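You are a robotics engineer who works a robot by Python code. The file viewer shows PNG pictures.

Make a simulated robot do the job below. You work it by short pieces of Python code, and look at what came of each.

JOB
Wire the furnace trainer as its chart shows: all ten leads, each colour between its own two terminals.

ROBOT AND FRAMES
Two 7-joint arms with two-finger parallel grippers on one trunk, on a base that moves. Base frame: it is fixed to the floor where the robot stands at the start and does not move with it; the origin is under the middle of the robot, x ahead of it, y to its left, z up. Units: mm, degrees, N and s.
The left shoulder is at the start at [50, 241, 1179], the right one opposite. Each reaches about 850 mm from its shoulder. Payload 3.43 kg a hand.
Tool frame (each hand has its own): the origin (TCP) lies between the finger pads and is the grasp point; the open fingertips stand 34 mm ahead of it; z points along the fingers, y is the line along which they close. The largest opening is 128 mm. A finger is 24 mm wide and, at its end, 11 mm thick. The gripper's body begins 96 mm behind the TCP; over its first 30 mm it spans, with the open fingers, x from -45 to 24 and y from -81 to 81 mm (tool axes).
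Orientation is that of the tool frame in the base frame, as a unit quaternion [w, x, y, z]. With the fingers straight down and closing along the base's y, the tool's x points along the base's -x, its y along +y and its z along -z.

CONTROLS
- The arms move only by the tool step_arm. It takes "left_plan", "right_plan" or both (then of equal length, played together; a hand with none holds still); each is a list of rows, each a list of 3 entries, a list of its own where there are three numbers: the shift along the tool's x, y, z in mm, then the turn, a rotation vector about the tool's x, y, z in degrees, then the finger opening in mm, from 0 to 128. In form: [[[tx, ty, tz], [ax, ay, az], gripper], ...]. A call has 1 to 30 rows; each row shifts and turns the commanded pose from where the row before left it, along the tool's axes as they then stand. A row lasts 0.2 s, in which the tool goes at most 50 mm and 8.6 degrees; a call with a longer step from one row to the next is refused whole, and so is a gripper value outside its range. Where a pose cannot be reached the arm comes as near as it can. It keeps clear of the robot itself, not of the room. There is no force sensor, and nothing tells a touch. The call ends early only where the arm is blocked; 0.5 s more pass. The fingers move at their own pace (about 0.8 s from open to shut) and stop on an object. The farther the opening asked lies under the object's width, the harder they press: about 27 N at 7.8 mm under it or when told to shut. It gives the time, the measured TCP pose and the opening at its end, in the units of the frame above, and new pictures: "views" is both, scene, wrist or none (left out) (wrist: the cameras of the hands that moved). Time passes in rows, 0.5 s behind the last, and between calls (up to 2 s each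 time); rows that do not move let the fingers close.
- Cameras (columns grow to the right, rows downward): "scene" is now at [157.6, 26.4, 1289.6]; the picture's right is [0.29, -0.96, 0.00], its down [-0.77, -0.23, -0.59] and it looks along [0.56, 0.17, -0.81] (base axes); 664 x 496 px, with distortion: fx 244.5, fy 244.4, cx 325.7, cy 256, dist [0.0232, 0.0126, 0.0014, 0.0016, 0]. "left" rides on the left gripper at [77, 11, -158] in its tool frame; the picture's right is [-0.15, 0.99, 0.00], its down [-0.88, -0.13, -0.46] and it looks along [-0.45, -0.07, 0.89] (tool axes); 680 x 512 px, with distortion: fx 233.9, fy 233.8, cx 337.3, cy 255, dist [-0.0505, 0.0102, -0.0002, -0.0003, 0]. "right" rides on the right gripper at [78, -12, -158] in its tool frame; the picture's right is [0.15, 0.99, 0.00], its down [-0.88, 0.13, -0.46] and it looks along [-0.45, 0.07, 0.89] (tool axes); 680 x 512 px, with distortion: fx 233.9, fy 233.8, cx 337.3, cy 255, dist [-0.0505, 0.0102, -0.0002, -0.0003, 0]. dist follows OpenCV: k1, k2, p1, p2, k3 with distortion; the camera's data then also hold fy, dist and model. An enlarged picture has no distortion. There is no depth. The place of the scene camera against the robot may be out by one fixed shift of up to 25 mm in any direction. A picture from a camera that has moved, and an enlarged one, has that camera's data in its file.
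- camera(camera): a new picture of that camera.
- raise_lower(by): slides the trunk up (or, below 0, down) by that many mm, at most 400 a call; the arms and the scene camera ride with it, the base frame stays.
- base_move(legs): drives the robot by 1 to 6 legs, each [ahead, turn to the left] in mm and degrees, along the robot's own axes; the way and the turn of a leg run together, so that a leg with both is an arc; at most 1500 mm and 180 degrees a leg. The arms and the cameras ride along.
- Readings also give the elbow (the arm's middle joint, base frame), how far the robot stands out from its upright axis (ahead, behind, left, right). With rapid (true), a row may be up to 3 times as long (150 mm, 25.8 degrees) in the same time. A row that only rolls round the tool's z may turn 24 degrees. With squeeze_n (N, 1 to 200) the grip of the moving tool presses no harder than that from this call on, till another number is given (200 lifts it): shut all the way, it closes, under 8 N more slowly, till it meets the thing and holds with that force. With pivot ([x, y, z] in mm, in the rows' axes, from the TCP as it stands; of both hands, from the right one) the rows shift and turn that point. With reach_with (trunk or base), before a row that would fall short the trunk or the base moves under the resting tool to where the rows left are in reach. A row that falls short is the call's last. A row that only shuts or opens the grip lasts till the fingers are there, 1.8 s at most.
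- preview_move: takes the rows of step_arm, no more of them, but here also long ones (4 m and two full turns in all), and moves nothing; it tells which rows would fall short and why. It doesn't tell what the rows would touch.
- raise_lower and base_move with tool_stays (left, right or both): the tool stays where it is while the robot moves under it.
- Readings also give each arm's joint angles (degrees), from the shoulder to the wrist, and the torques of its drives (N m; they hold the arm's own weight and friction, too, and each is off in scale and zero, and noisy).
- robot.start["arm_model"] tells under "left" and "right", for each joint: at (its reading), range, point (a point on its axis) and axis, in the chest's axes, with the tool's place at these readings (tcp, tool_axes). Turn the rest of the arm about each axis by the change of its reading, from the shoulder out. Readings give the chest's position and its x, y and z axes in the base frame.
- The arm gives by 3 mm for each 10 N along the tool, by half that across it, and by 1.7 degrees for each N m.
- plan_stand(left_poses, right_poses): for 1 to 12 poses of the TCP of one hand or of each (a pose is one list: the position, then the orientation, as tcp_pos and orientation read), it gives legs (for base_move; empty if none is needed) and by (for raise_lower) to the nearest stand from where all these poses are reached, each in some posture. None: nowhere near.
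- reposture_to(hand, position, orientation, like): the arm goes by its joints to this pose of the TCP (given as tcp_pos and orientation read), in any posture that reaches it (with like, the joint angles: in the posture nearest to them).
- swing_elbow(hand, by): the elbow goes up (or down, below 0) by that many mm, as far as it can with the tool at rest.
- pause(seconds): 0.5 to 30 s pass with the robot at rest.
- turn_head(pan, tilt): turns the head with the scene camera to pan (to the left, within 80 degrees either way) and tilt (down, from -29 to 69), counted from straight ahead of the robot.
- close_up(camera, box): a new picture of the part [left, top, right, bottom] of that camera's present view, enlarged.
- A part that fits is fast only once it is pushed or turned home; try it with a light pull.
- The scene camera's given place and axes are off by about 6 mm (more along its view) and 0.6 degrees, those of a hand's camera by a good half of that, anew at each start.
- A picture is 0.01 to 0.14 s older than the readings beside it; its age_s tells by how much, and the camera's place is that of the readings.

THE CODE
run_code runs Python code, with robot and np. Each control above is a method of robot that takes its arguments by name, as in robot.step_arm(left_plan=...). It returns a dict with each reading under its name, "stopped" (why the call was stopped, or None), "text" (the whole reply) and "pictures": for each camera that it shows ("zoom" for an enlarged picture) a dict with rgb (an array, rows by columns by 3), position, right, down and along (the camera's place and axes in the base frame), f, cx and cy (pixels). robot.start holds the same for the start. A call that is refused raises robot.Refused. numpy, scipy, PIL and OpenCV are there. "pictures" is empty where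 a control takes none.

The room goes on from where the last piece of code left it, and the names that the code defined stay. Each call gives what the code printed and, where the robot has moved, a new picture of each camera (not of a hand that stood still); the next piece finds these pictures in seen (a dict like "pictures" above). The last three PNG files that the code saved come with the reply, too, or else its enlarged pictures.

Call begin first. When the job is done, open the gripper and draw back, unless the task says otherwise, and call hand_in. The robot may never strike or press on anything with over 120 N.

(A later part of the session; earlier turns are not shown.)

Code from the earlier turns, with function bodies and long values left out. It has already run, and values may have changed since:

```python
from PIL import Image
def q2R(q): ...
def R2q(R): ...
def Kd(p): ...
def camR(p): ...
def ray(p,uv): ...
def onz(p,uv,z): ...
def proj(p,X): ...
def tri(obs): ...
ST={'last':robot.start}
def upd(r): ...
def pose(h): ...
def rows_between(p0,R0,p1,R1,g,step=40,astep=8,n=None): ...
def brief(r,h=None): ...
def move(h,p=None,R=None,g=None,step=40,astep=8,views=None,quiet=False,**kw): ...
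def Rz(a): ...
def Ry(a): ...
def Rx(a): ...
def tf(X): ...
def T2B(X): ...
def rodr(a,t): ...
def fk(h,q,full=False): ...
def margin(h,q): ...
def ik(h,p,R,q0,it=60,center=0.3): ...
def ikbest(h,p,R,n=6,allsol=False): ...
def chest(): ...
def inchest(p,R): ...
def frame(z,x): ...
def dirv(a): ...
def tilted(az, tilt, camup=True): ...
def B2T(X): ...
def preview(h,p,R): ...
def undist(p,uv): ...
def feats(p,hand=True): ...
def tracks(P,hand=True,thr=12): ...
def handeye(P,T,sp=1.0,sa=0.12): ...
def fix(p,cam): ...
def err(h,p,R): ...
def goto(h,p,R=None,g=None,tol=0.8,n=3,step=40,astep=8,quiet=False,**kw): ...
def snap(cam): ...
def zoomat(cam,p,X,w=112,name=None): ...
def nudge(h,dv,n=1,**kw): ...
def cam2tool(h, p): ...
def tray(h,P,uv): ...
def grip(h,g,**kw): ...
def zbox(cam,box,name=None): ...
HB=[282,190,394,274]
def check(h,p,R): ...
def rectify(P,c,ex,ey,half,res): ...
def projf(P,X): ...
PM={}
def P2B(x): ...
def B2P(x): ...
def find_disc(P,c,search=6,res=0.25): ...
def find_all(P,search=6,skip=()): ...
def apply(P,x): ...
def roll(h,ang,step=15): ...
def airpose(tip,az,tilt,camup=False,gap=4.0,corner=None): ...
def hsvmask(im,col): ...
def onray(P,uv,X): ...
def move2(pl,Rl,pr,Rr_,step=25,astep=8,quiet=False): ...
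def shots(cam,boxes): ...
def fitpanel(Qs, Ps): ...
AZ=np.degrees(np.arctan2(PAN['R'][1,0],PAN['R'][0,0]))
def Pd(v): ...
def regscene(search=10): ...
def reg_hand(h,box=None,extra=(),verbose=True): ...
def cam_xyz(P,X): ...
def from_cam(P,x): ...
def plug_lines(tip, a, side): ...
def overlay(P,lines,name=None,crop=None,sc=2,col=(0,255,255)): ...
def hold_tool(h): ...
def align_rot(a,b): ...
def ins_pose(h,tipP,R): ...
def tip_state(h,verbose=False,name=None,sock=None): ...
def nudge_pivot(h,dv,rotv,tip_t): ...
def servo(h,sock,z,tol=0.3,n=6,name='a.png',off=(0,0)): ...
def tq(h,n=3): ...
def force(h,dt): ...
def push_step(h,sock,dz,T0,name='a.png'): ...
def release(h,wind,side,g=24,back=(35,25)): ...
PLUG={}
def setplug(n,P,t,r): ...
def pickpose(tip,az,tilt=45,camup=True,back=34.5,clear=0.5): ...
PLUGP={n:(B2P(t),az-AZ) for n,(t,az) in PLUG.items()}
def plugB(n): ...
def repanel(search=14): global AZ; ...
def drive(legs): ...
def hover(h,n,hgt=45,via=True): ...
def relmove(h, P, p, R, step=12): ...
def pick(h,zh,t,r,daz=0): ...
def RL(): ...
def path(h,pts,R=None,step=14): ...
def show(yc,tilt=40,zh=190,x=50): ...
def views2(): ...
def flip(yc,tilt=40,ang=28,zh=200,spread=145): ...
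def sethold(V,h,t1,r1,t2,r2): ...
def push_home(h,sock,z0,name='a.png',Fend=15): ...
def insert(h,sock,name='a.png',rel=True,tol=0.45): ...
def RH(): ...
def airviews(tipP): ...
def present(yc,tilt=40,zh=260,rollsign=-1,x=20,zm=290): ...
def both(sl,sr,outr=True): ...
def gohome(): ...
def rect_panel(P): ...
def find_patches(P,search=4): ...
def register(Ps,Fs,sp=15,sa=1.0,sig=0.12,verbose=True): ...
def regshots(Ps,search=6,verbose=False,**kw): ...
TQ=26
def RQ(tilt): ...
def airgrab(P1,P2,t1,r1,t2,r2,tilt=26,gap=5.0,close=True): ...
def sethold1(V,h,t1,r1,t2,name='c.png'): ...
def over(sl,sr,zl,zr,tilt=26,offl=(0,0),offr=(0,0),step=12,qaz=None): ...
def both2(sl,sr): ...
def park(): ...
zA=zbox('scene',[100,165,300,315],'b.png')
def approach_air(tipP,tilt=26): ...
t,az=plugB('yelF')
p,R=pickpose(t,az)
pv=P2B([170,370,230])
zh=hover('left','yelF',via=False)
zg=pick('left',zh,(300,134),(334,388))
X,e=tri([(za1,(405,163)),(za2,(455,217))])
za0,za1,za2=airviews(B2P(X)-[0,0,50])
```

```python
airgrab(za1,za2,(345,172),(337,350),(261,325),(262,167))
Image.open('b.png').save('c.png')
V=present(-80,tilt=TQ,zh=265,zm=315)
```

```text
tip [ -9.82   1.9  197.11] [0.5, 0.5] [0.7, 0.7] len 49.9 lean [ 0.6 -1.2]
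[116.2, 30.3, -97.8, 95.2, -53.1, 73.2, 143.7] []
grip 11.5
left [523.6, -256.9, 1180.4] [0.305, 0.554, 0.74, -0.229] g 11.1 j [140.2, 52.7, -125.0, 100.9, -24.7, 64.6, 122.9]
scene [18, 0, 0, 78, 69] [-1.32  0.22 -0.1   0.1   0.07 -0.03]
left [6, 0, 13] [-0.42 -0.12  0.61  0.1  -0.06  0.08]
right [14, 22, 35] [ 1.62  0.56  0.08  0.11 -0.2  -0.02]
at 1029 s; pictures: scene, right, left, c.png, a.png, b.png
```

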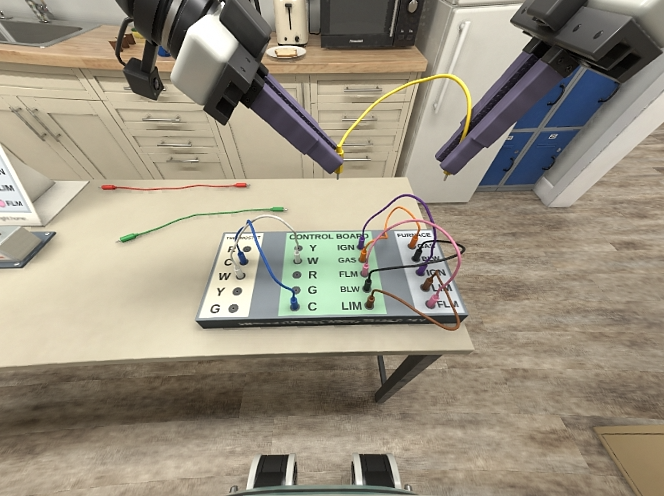

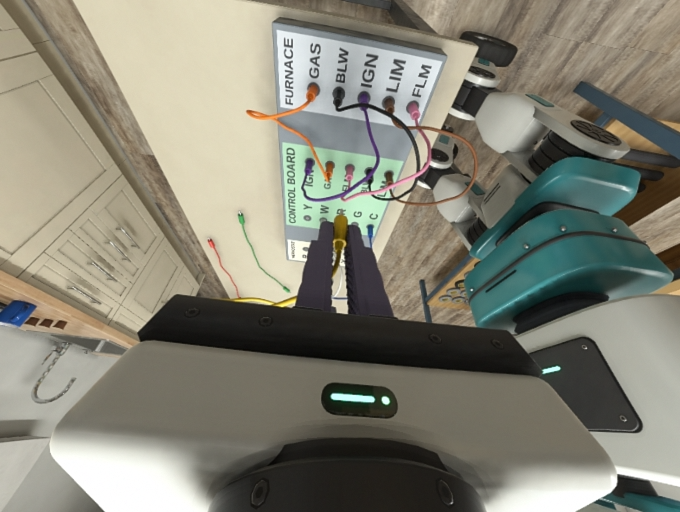

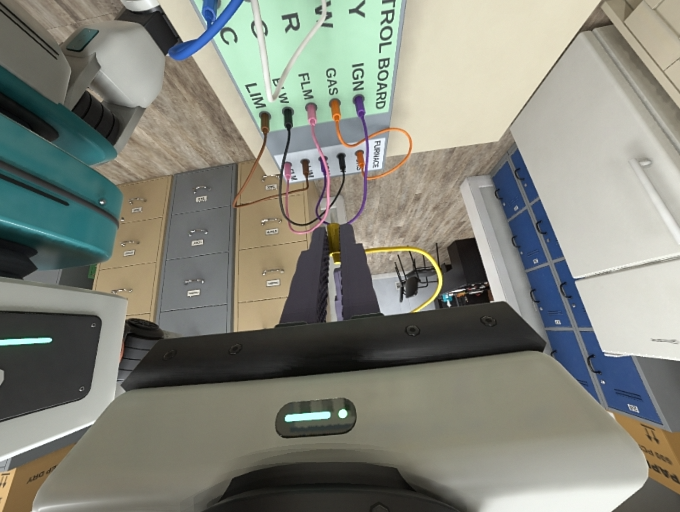

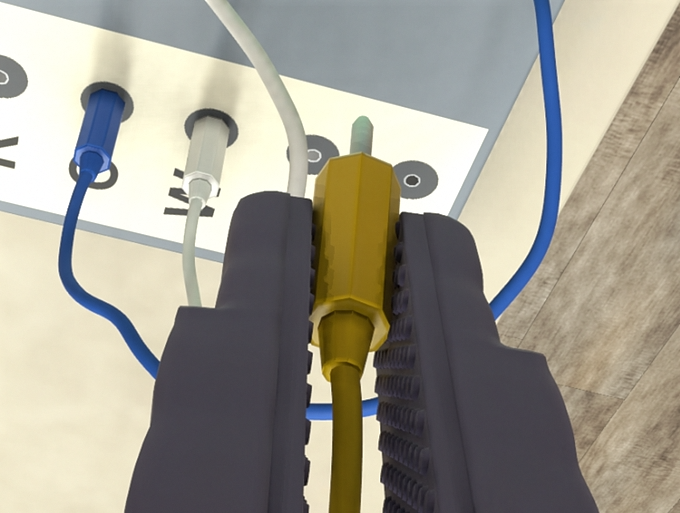

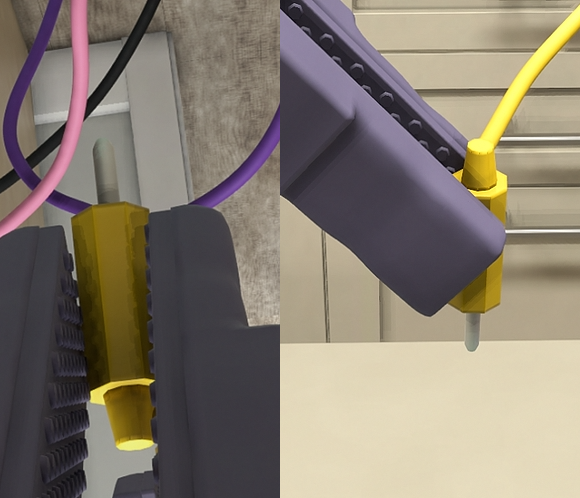

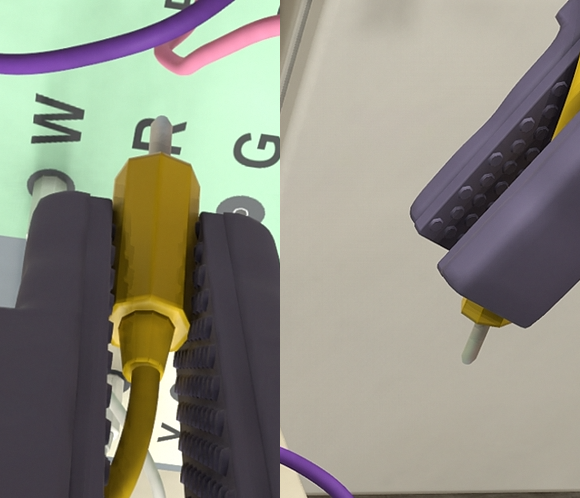

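```python
sethold(V,'left',(103,139),(134,444),(472,351),(481,146));sethold1(V,'right',(162,118),(145,371),(467,363))
over('T.Y','CL.Y',215,215,offl=(0,45),offr=(10,0),step=20);over('T.Y','CL.Y',70,90,offl=(0,35),offr=(10,-10))
zbox('scene',[170,150,430,345],'b.png');zbox('left',[245,150,435,293],'a.png');
```

```text
left [0.2, 0.2] [0.1, 0.1] len 49.9 lean [ 0.6 -0.3] tool [14.04 -0.18 56.68] [0.71 0.01 0.71]
right [0.1, 0.1] lean [ 0.2 -0.7] tool [18.18  0.94 52.02] [ 0.45 -0.    0.89]
[134.7, 73.2, -122.5, 104.3, -36.0, 75.8, 117.1] [111.0, 9.3, -96.0, 58.6, -50.5, 80.9, 130.7]
[113.5, 75.4, -123.8, 108.6, -43.5, 58.9, 105.4] [100.7, 14.2, -101.3, 69.6, -56.8, 67.6, 130.3]
at 1035 s; pictures: scene, right, left, c.png, b.png, a.png
```

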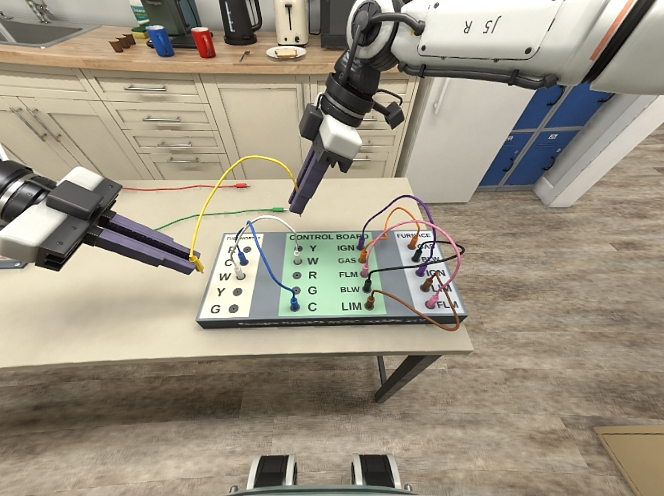

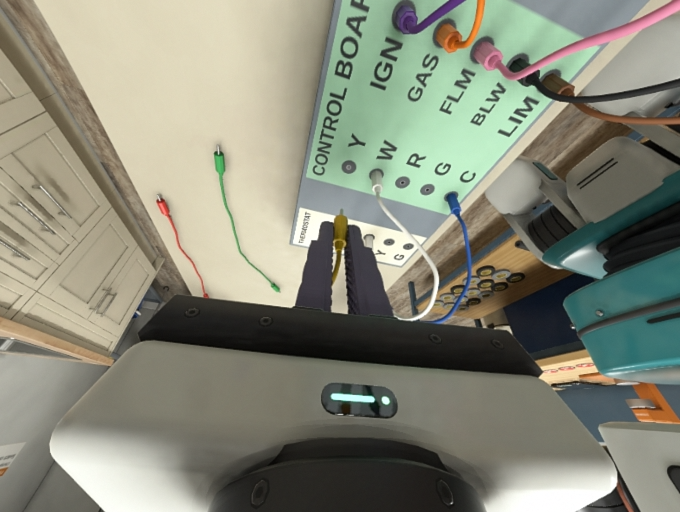

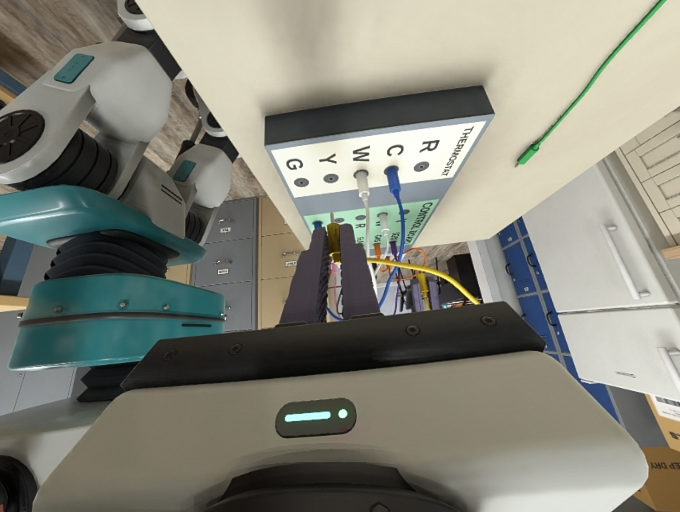

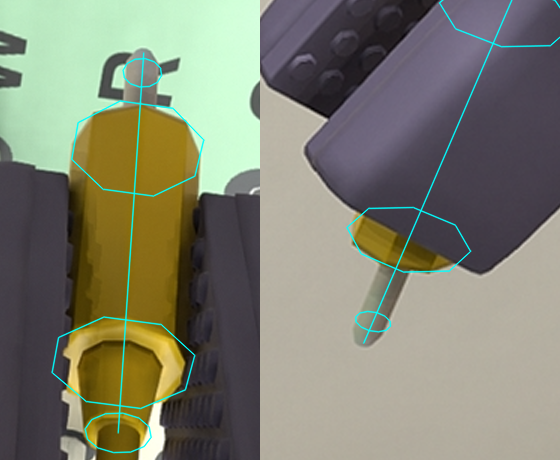

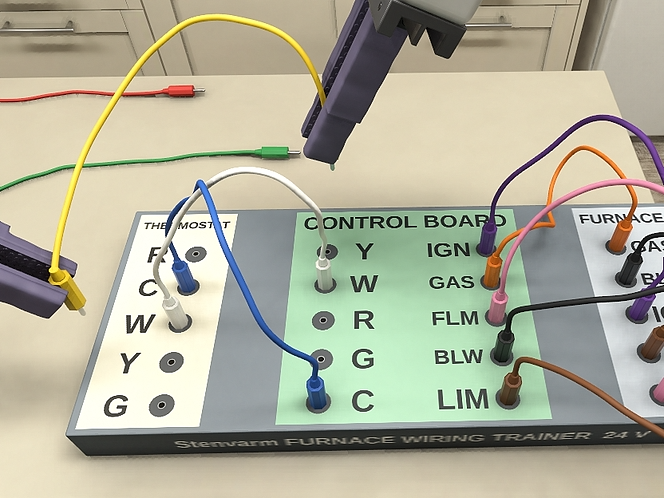

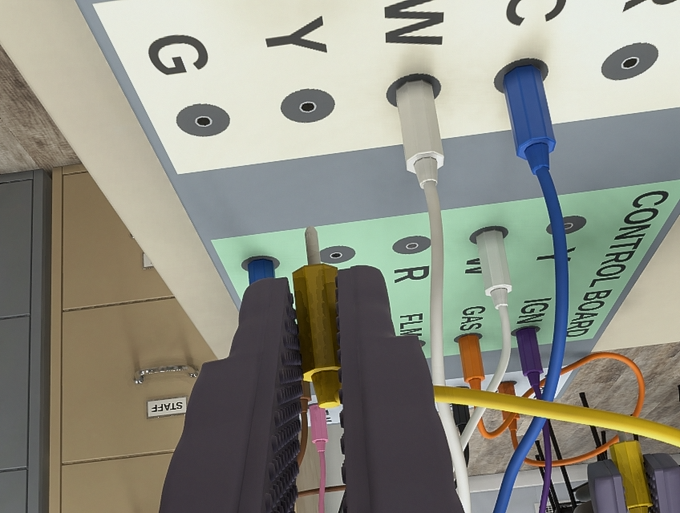

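```python
over('T.Y','CL.Y',150,215,offl=(0,45),offr=(-60,-50),step=12)
over('T.Y','CL.Y',50,170,offl=(0,20),offr=(-70,-15),step=10)
zbox('scene',[150,110,430,320],'b.png');zbox('left',[245,150,435,293],'a.png');
```

```text
[121.2, 76.9, -117.0, 107.8, -41.8, 70.5, 113.5] [114.6, 25.5, -95.8, 86.0, -51.2, 75.7, 140.6]
[107.4, 73.5, -120.7, 109.7, -45.7, 54.7, 105.9] [111.3, 23.0, -98.0, 90.0, -54.6, 68.3, 144.0]
at 1041 s; pictures: scene, right, left, b.png, a.png
```

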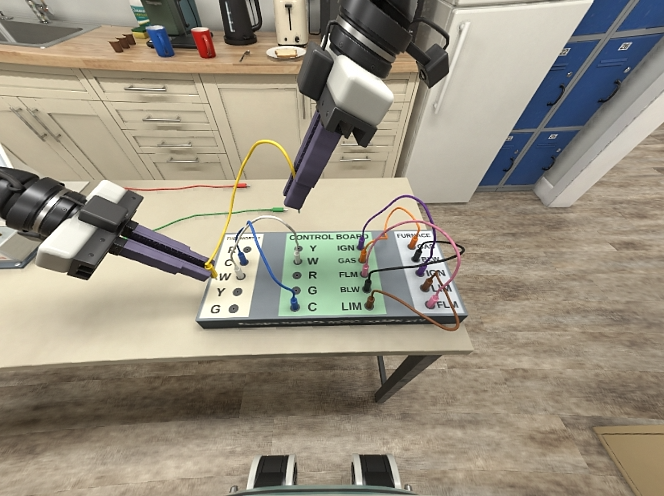

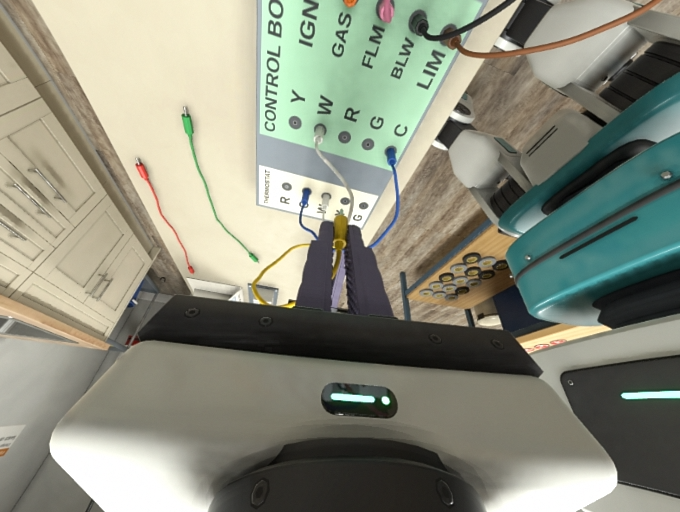

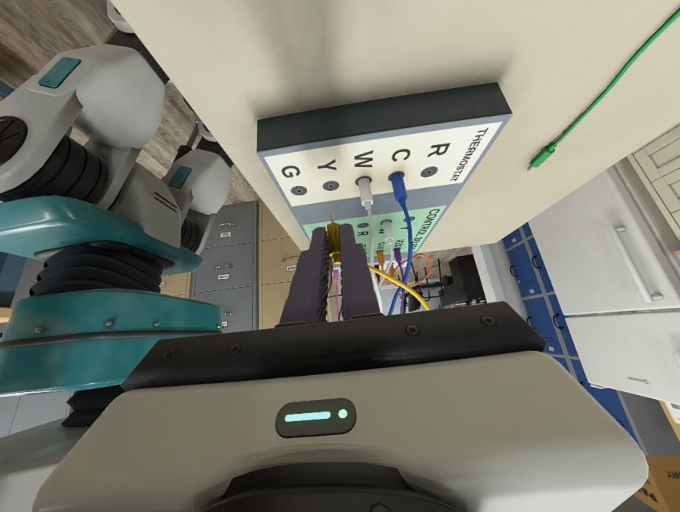

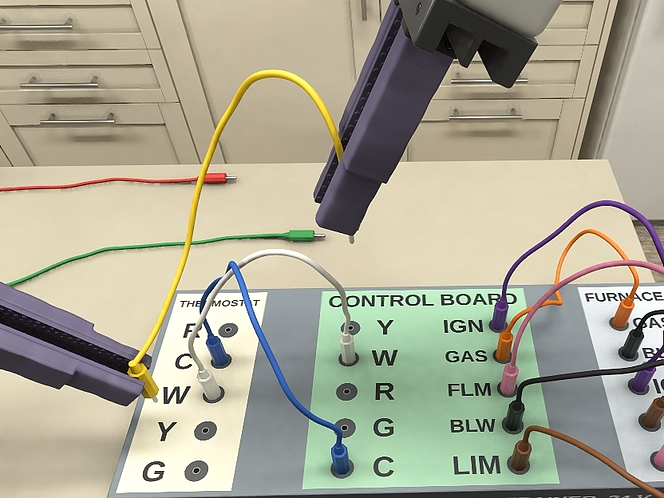

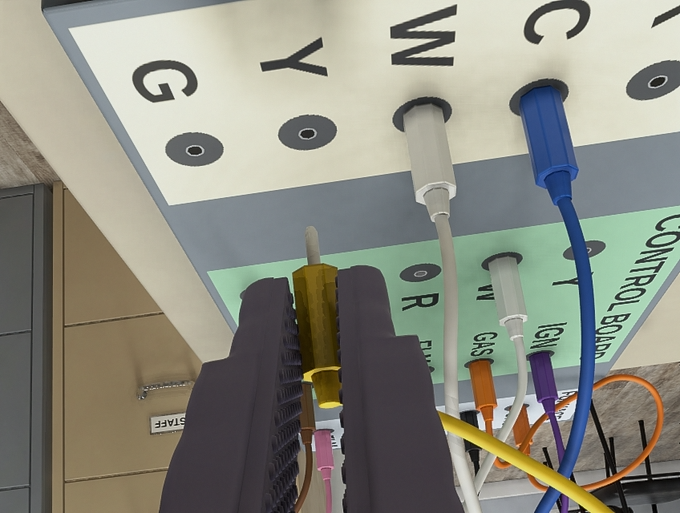

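```python
insert('left','T.Y','a.png',tol=0.6);nudge('left',Pd([0,60,25]),5);nudge('left',Pd([0,30,60]),4)
zbox('scene',[170,150,390,315],'b.png')
for v in([-20,-45,130],[0,-35,70],[0,-10,35]):
    p,R=ins_pose('right',PM['CL.Y']+v,pose('right')[1]);move('right',p,R,step=10,quiet=True)
zbox('scene',[170,150,390,315],'c.png');
```

```text
left tip-sock [-1.45  2.43 14.71] lean [-0.1  0. ] loc [ 0.11 -0.12]
  left tip-sock [ 0.06 -0.61  5.1 ] lean [-0.1 -0. ] loc None
  left tip-sock [0.04 0.53 4.16] lean [-0.1 -0. ] loc None
left T.Y (-0.1 0.9 -0.6|-0 -0 0) (0.2 0.4 -1.6|-0 -3 4) (0.3 -0.3 -4.6|-0 -3 4) (0.3 -0.3 -7.7|-0 -2 4) (0.3 -0.3 -9.0|0 -2 8) (0.3 -0.3 -11.6|0 -2 8) (0.3 -0.3 -14.0|-1 -3 9) (0.3 -0.5 -14.0|-0 -4 13) (0.3 -0.5 -14.0|-1 -2 18) g 11.0
at 1071 s; pictures: scene, right, left, a.png, b.png, c.png
```

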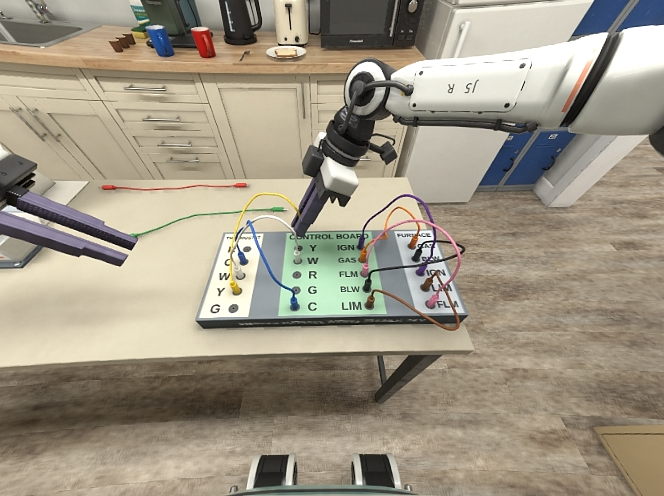

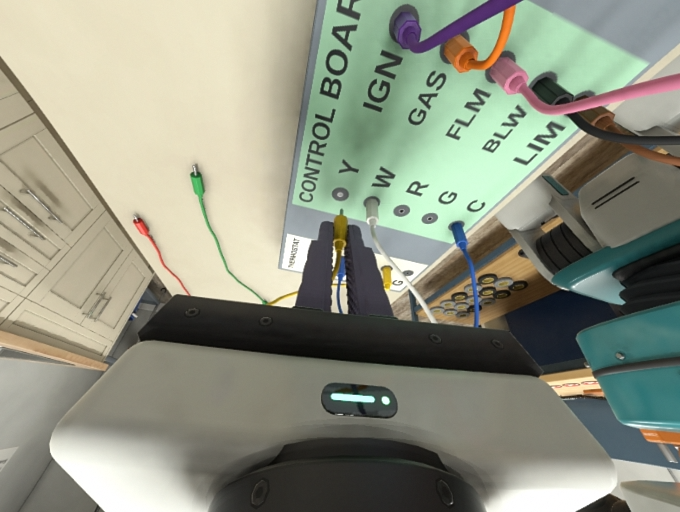

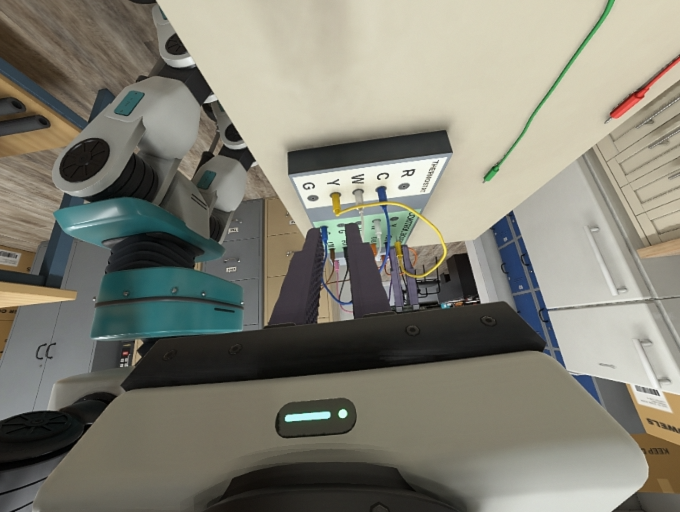

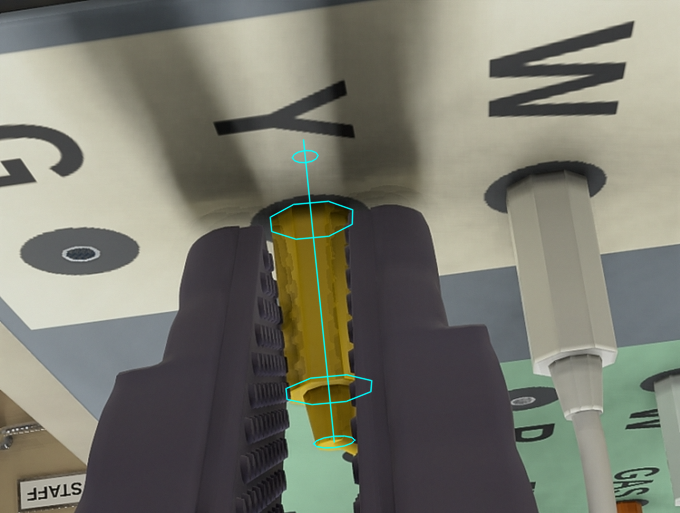

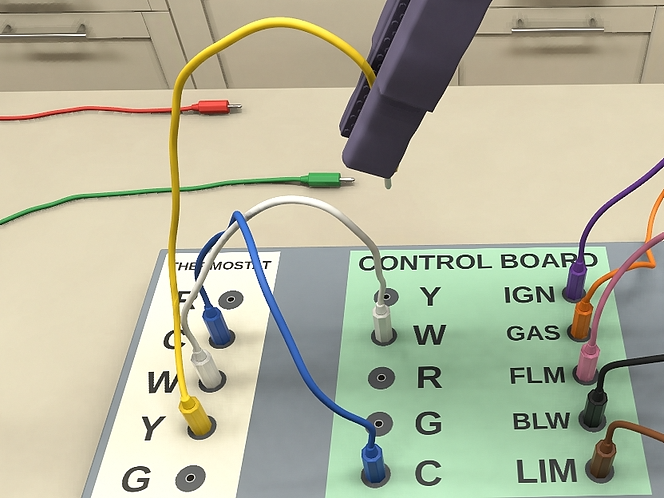

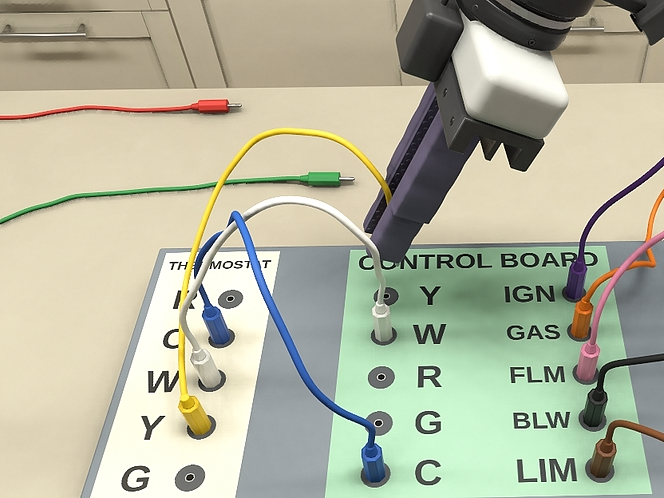

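```python
w=insert('right','CL.Y','b.png',tol=0.6,rel=False);zbox('scene',[220,130,480,325],'a.png')
release('right',w,-1,g=21,back=(18,40));nudge('right',Pd([0,-35,90]),8);nudge('right',Pd([0,-10,100]),5)
zbox('left',[290,130,480,273],'c.png');
```

```text
right tip-sock [ 0.92 -0.54 17.83] lean [-0.5  0.2] loc [-0.14  0.08]
  right tip-sock [0.01 1.34 4.04] lean [-0.5  0.3] loc [-0.18  0.01]
  right tip-sock [ 0.19 -0.66  4.23] lean [-0.  -0.2] loc [-0.15  0.06]
  right tip-sock [ 0.15 -0.61  4.18] lean [-0.  -0.2] loc [-0.15  0.07]
  right tip-sock [0.12 0.51 4.09] lean [-0.  -0.2] loc [-0.17  0.03]
right CL.Y (-1.1 0.5 -0.8|0 -0 0) (-0.3 0.0 -3.3|2 -1 1) (-0.3 0.1 -4.6|2 -2 3) (-0.3 0.1 -8.0|0 -3 4) (-0.1 -0.2 -8.4|2 -1 6) (-0.3 0.1 -9.7|-1 -3 9) (0.0 -0.4 -13.1|1 -3 7) (-0.0 -0.3 -13.6|0 -3 11) (-0.1 -0.3 -13.7|-0 -4 14) (-0.1 -0.1 -13.8|-0 -2 17) g 11.5
at 1101 s; pictures: scene, right, b.png, a.png, c.png
```

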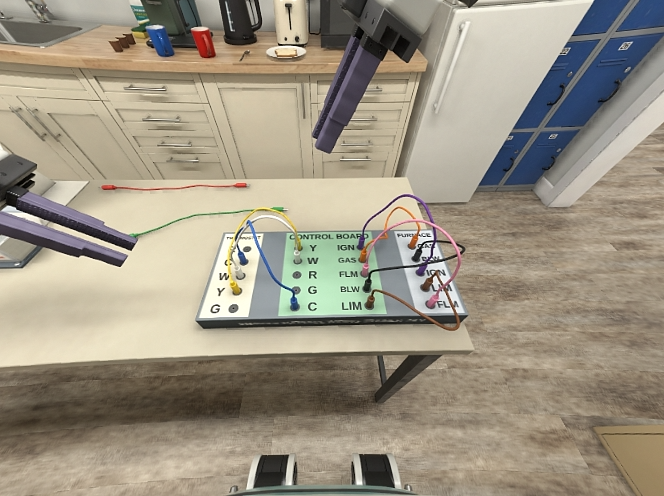

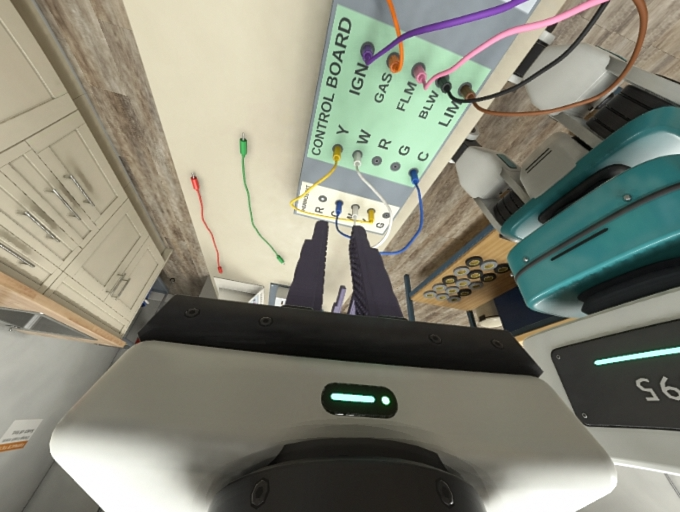

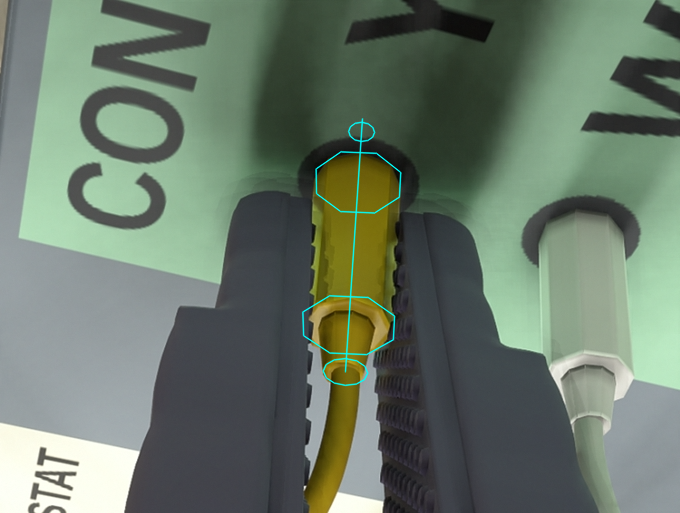

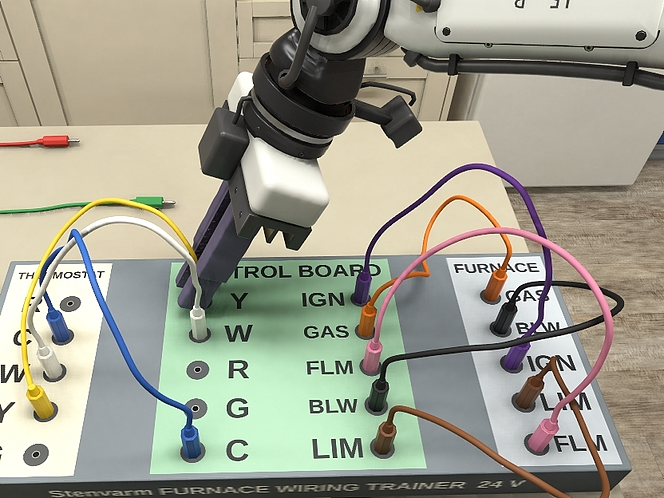

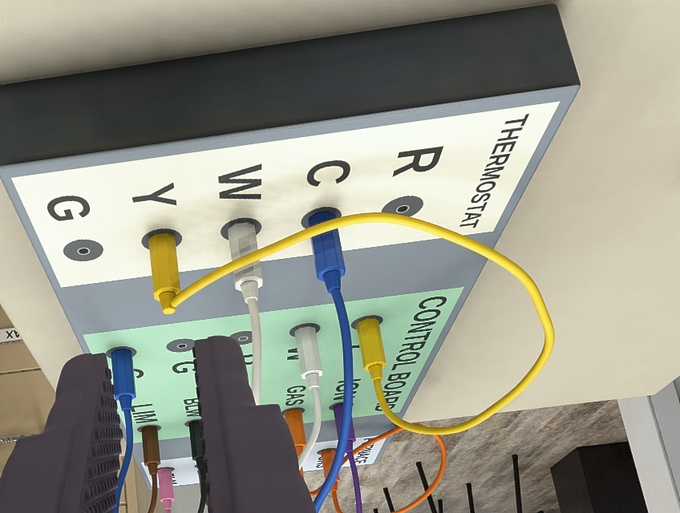

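```python
park()
drive([[90,0]])
t,az=plugB('grnR');p,R=pickpose(t,az)
path('left',[[235,230,230]],R,step=25)
check('left',p,R);move('left',p+[0,0,120],R,g=30,step=20)
zh=hover('left','grnR',via=False)
```

```text
left [480.9, -82.3, 1109.5] [0.229, 0.738, -0.555, 0.307] g 21.1 j [107.5, 74.8, -94.2, 89.3, -42.7, 88.3, -70.1]
base None [229.3, -473.8, 15.7] [-352.47   21.96  320.17]
panel 16 [-0.84 -0.81  0.  ] [ 0.09 -0.12  0.01] dz -0.2
left [232.56 230.85 228.47] [100.3, 41.2, -94.7, 54.1, -40.7, 86.9, -78.1]
left every row is in reach
left [761.6, -182.5, 976.8] [0.237, 0.725, -0.572, 0.301] g 30.0 j [89.7, 35.3, -97.0, 58.1, -41.8, 71.1, -79.8]
left err [-0.59 -0.86  0.32] [ 0.23  0.07 -0.26] g 30.0 j [81.1, 33.2, -96.2, 53.5, -42.7, 67.3, -86.4]
at 1113 s; pictures: scene, right, left, a.png
```

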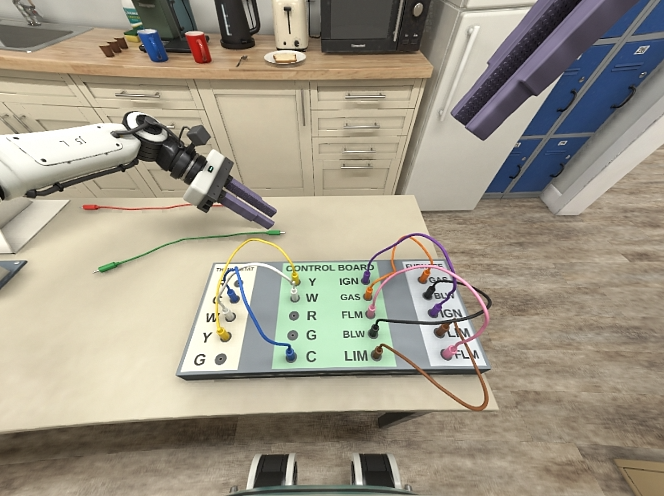

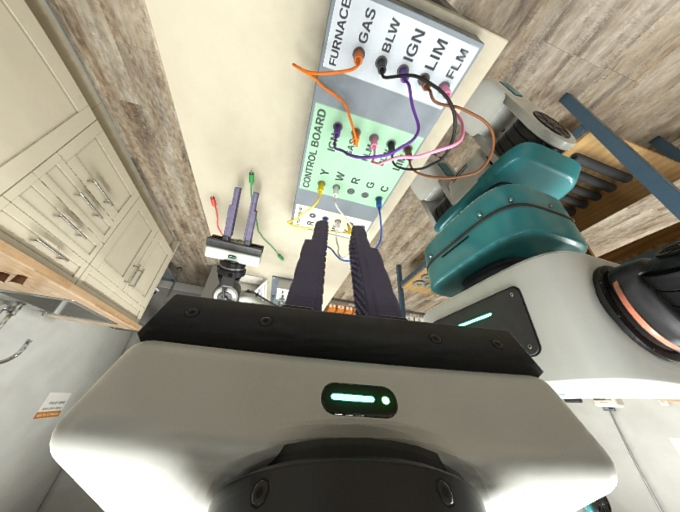

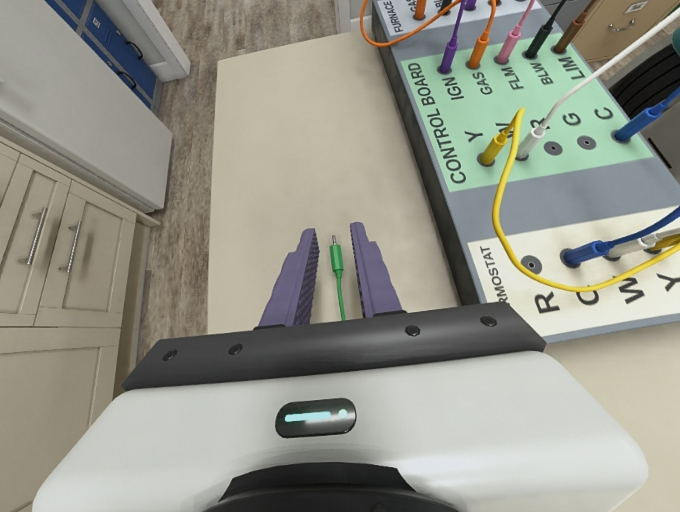

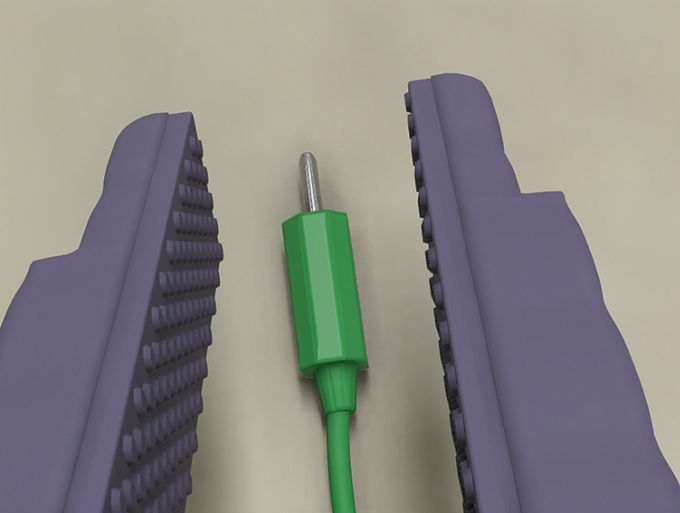

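```python
zg=pick('left',zh,(307,152),(341,410));Image.fromarray(zg['rgb']).save('c.png')
path('left',[[220,215,170]],tilted(AZ-85,50,True))
path('left',[[180,270,360]],tilted(AZ-70,60,True))
path('left',[[160,260,520]],tilted(AZ-70,62,True))
path('left',[[130,220,612]],tilted(AZ-80,62,True))
gohome()
path('left',[[-10,0,612]],RH())
za0,za1,za2=approach_air([-10,48,211],TQ)
```

```text
len 49.4 tip [243.46 111.3  -33.75] az -91.3
corr [-1.55 -0.33 -1.88]
touch 3 [-0.03  0.06  1.83] [-0.03 -1.74 -0.93]
grip 11.2
left [219.42 213.03 170.47] [91.8, 50.3, -93.2, 71.3, -41.1, 69.1, -73.1]
left [180.62 271.92 359.37] [108.6, 66.4, -86.8, 83.4, -38.8, 70.6, -50.5]
left [160.44 259.61 520.07] [126.0, 54.5, -84.8, 67.0, -37.6, 84.0, -38.0]
left [128.76 219.08 612.07] [132.2, 37.1, -80.0, 42.1, -33.8, 100.3, -39.8]
base None [141.3, -502.3, 15.4] [-441.09   23.52  321.67]
panel 14 [0.31 0.2  0.  ] [ 0.05 -0.05  0.02] dz 0.2
left [-10.1    1.05 610.97] [134.0, 16.5, -79.4, 47.4, -32.2, 88.7, -30.9]
right [581.2, -424.0, 1135.6] [-0.121, 0.819, -0.529, -0.189] g 44.4 j [116.3, 32.9, -95.7, 92.1, -51.2, 77.7, 140.4]
reg 13 [ 0.16  0.2  -0.46 -0.03  0.02 -0.01] 10 [ 3.84  0.97  0.51  0.02 -0.2  -0.03]
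at 1148 s; pictures: scene, right, left, c.png, a.png, b.png
```

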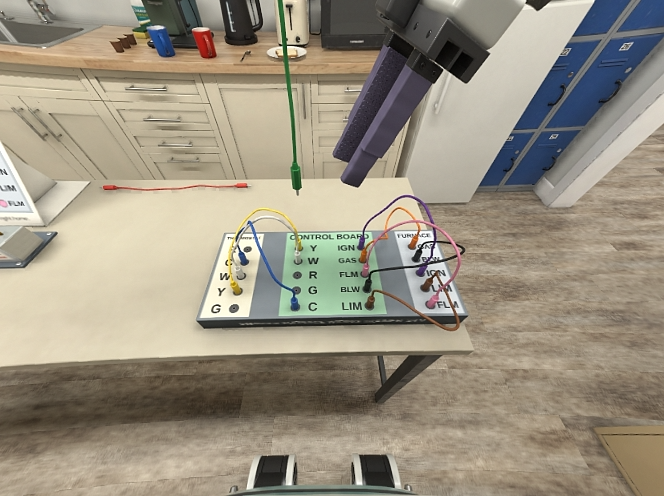

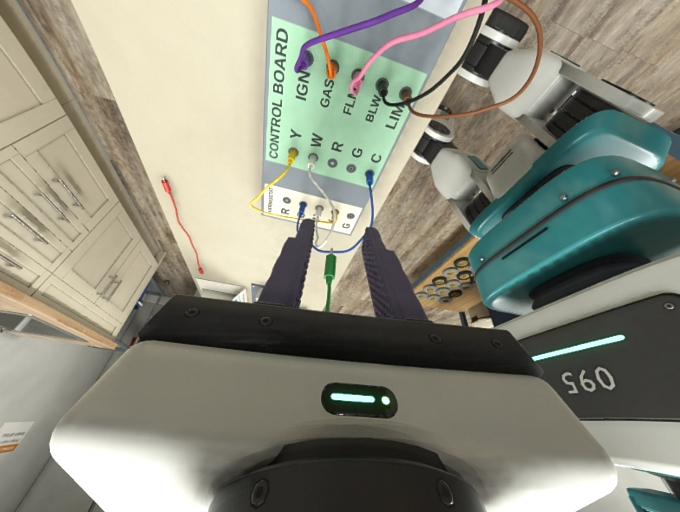

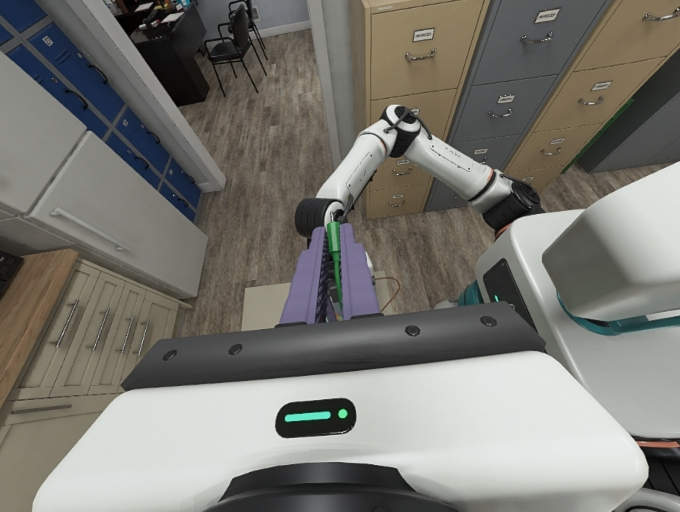

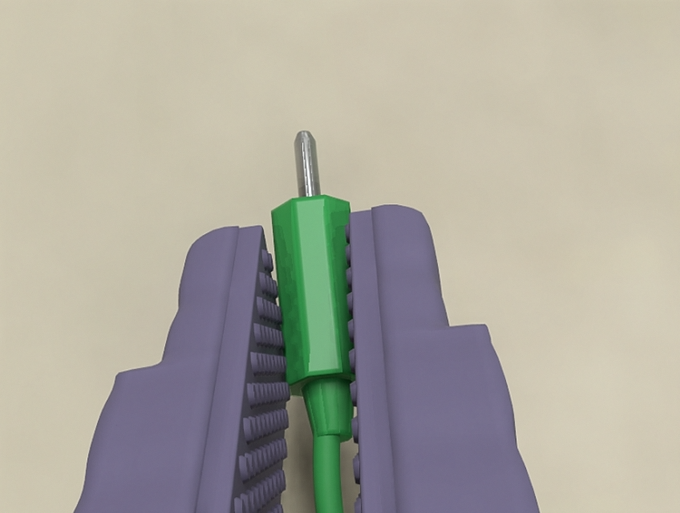

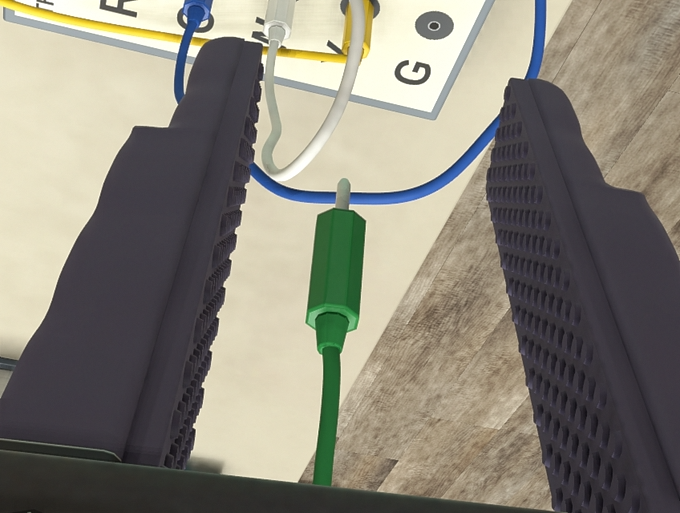

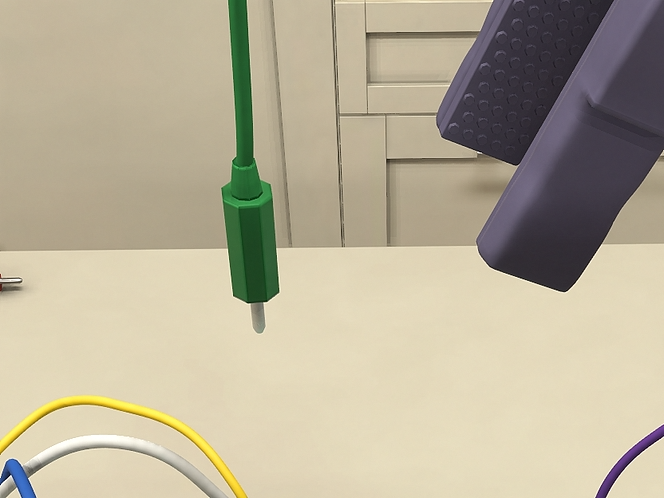

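```python
airgrab(za1,za2,(344,179),(330,348),(259,333),(244,163))
V=present(-80,tilt=TQ,zh=265,zm=315)
```

```text
tip [-11.33  49.11 211.85] [0.3, 0.3] [0.0, 0.0] len 49.4 lean [0.5 1.4]
[116.1, 24.1, -96.5, 90.6, -51.2, 71.3, 145.2] []
grip 10.9
left [522.9, -257.9, 1180.6] [0.307, 0.553, 0.74, -0.229] g 11.1 j [138.0, 53.7, -122.5, 101.7, -26.7, 64.1, 124.1]
scene [16, 0, 0, 72, 70] [-0.87  0.76 -0.47  0.11  0.06 -0.05]
left [8, 0, 13] [-3.44 -0.8  -0.39  0.    0.04  0.03]
right [13, 22, 33] [ 1.46  0.12 -1.44 -0.04 -0.14  0.01]
at 1165 s; pictures: scene, right, left, a.png, b.png
```

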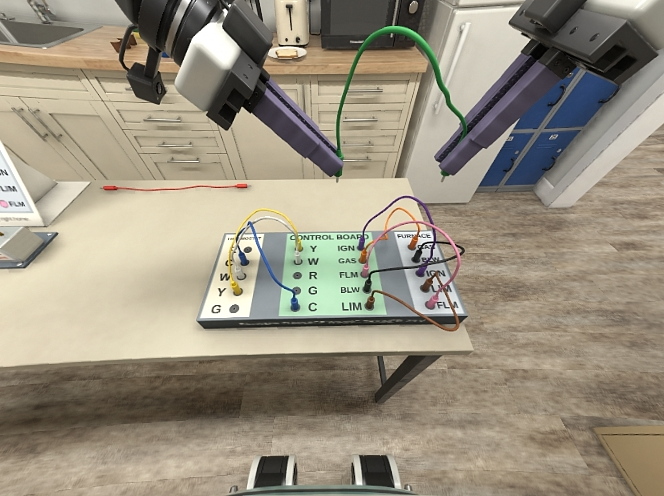

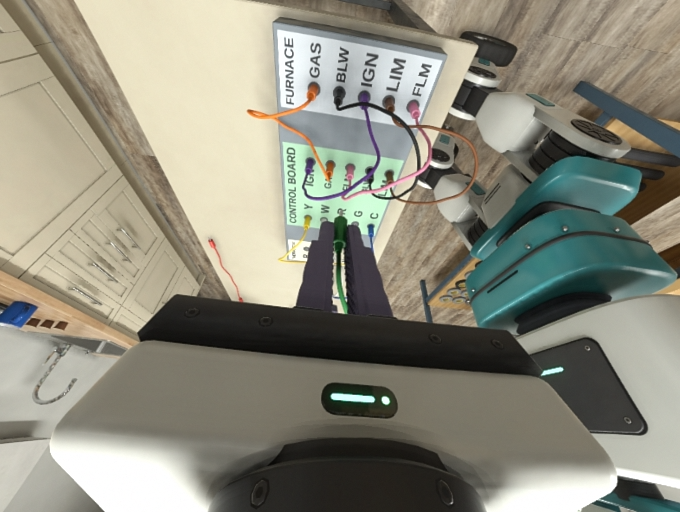

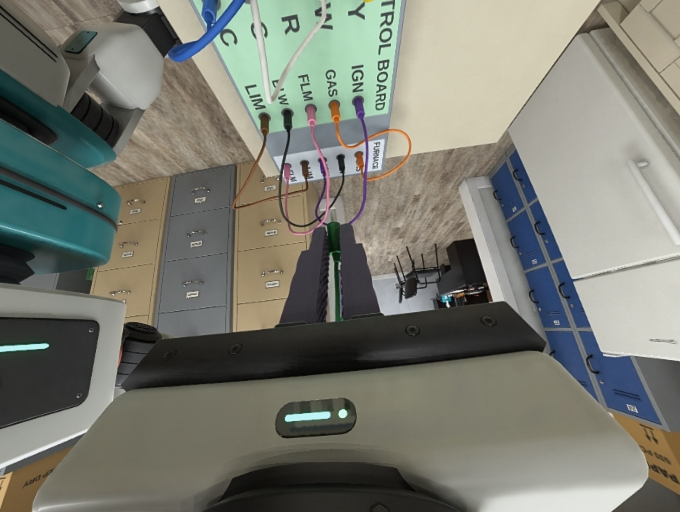

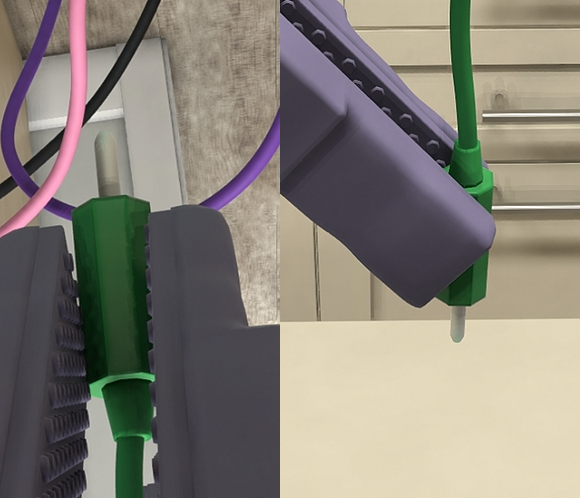

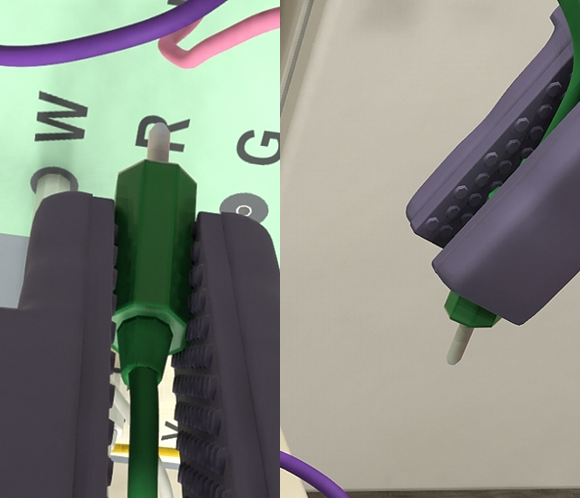

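```python
sethold(V,'left',(104,130),(133,436),(457,343),(467,151));sethold1(V,'right',(160,125),(143,376),(452,364))
over('T.G','CL.G',215,215,offl=(0,45),offr=(0,-25),step=20);over('T.G','CL.G',45,65,offl=(0,30),offr=(0,-20))
zbox('scene',[170,170,430,365],'b.png');zbox('right',[245,130,435,273],'a.png');
```

```text
left [0.3, 0.3] [0.9, 0.9] len 49.9 lean [1.2 0.4] tool [15.34  0.18 57.01] [0.71 0.02 0.7 ]
right [0.2, 0.2] lean [ 0.2 -0.9] tool [16.5   0.93 53.86] [ 0.45 -0.    0.89]
[137.1, 80.2, -120.6, 111.9, -38.6, 77.5, 122.1] [117.2, 26.7, -95.5, 97.0, -51.4, 70.5, 149.2]
[112.9, 80.1, -126.2, 116.0, -47.5, 55.5, 106.6] [105.7, 26.0, -106.1, 103.5, -64.4, 54.2, 149.6]
at 1172 s; pictures: scene, right, left, c.png, b.png, a.png
```

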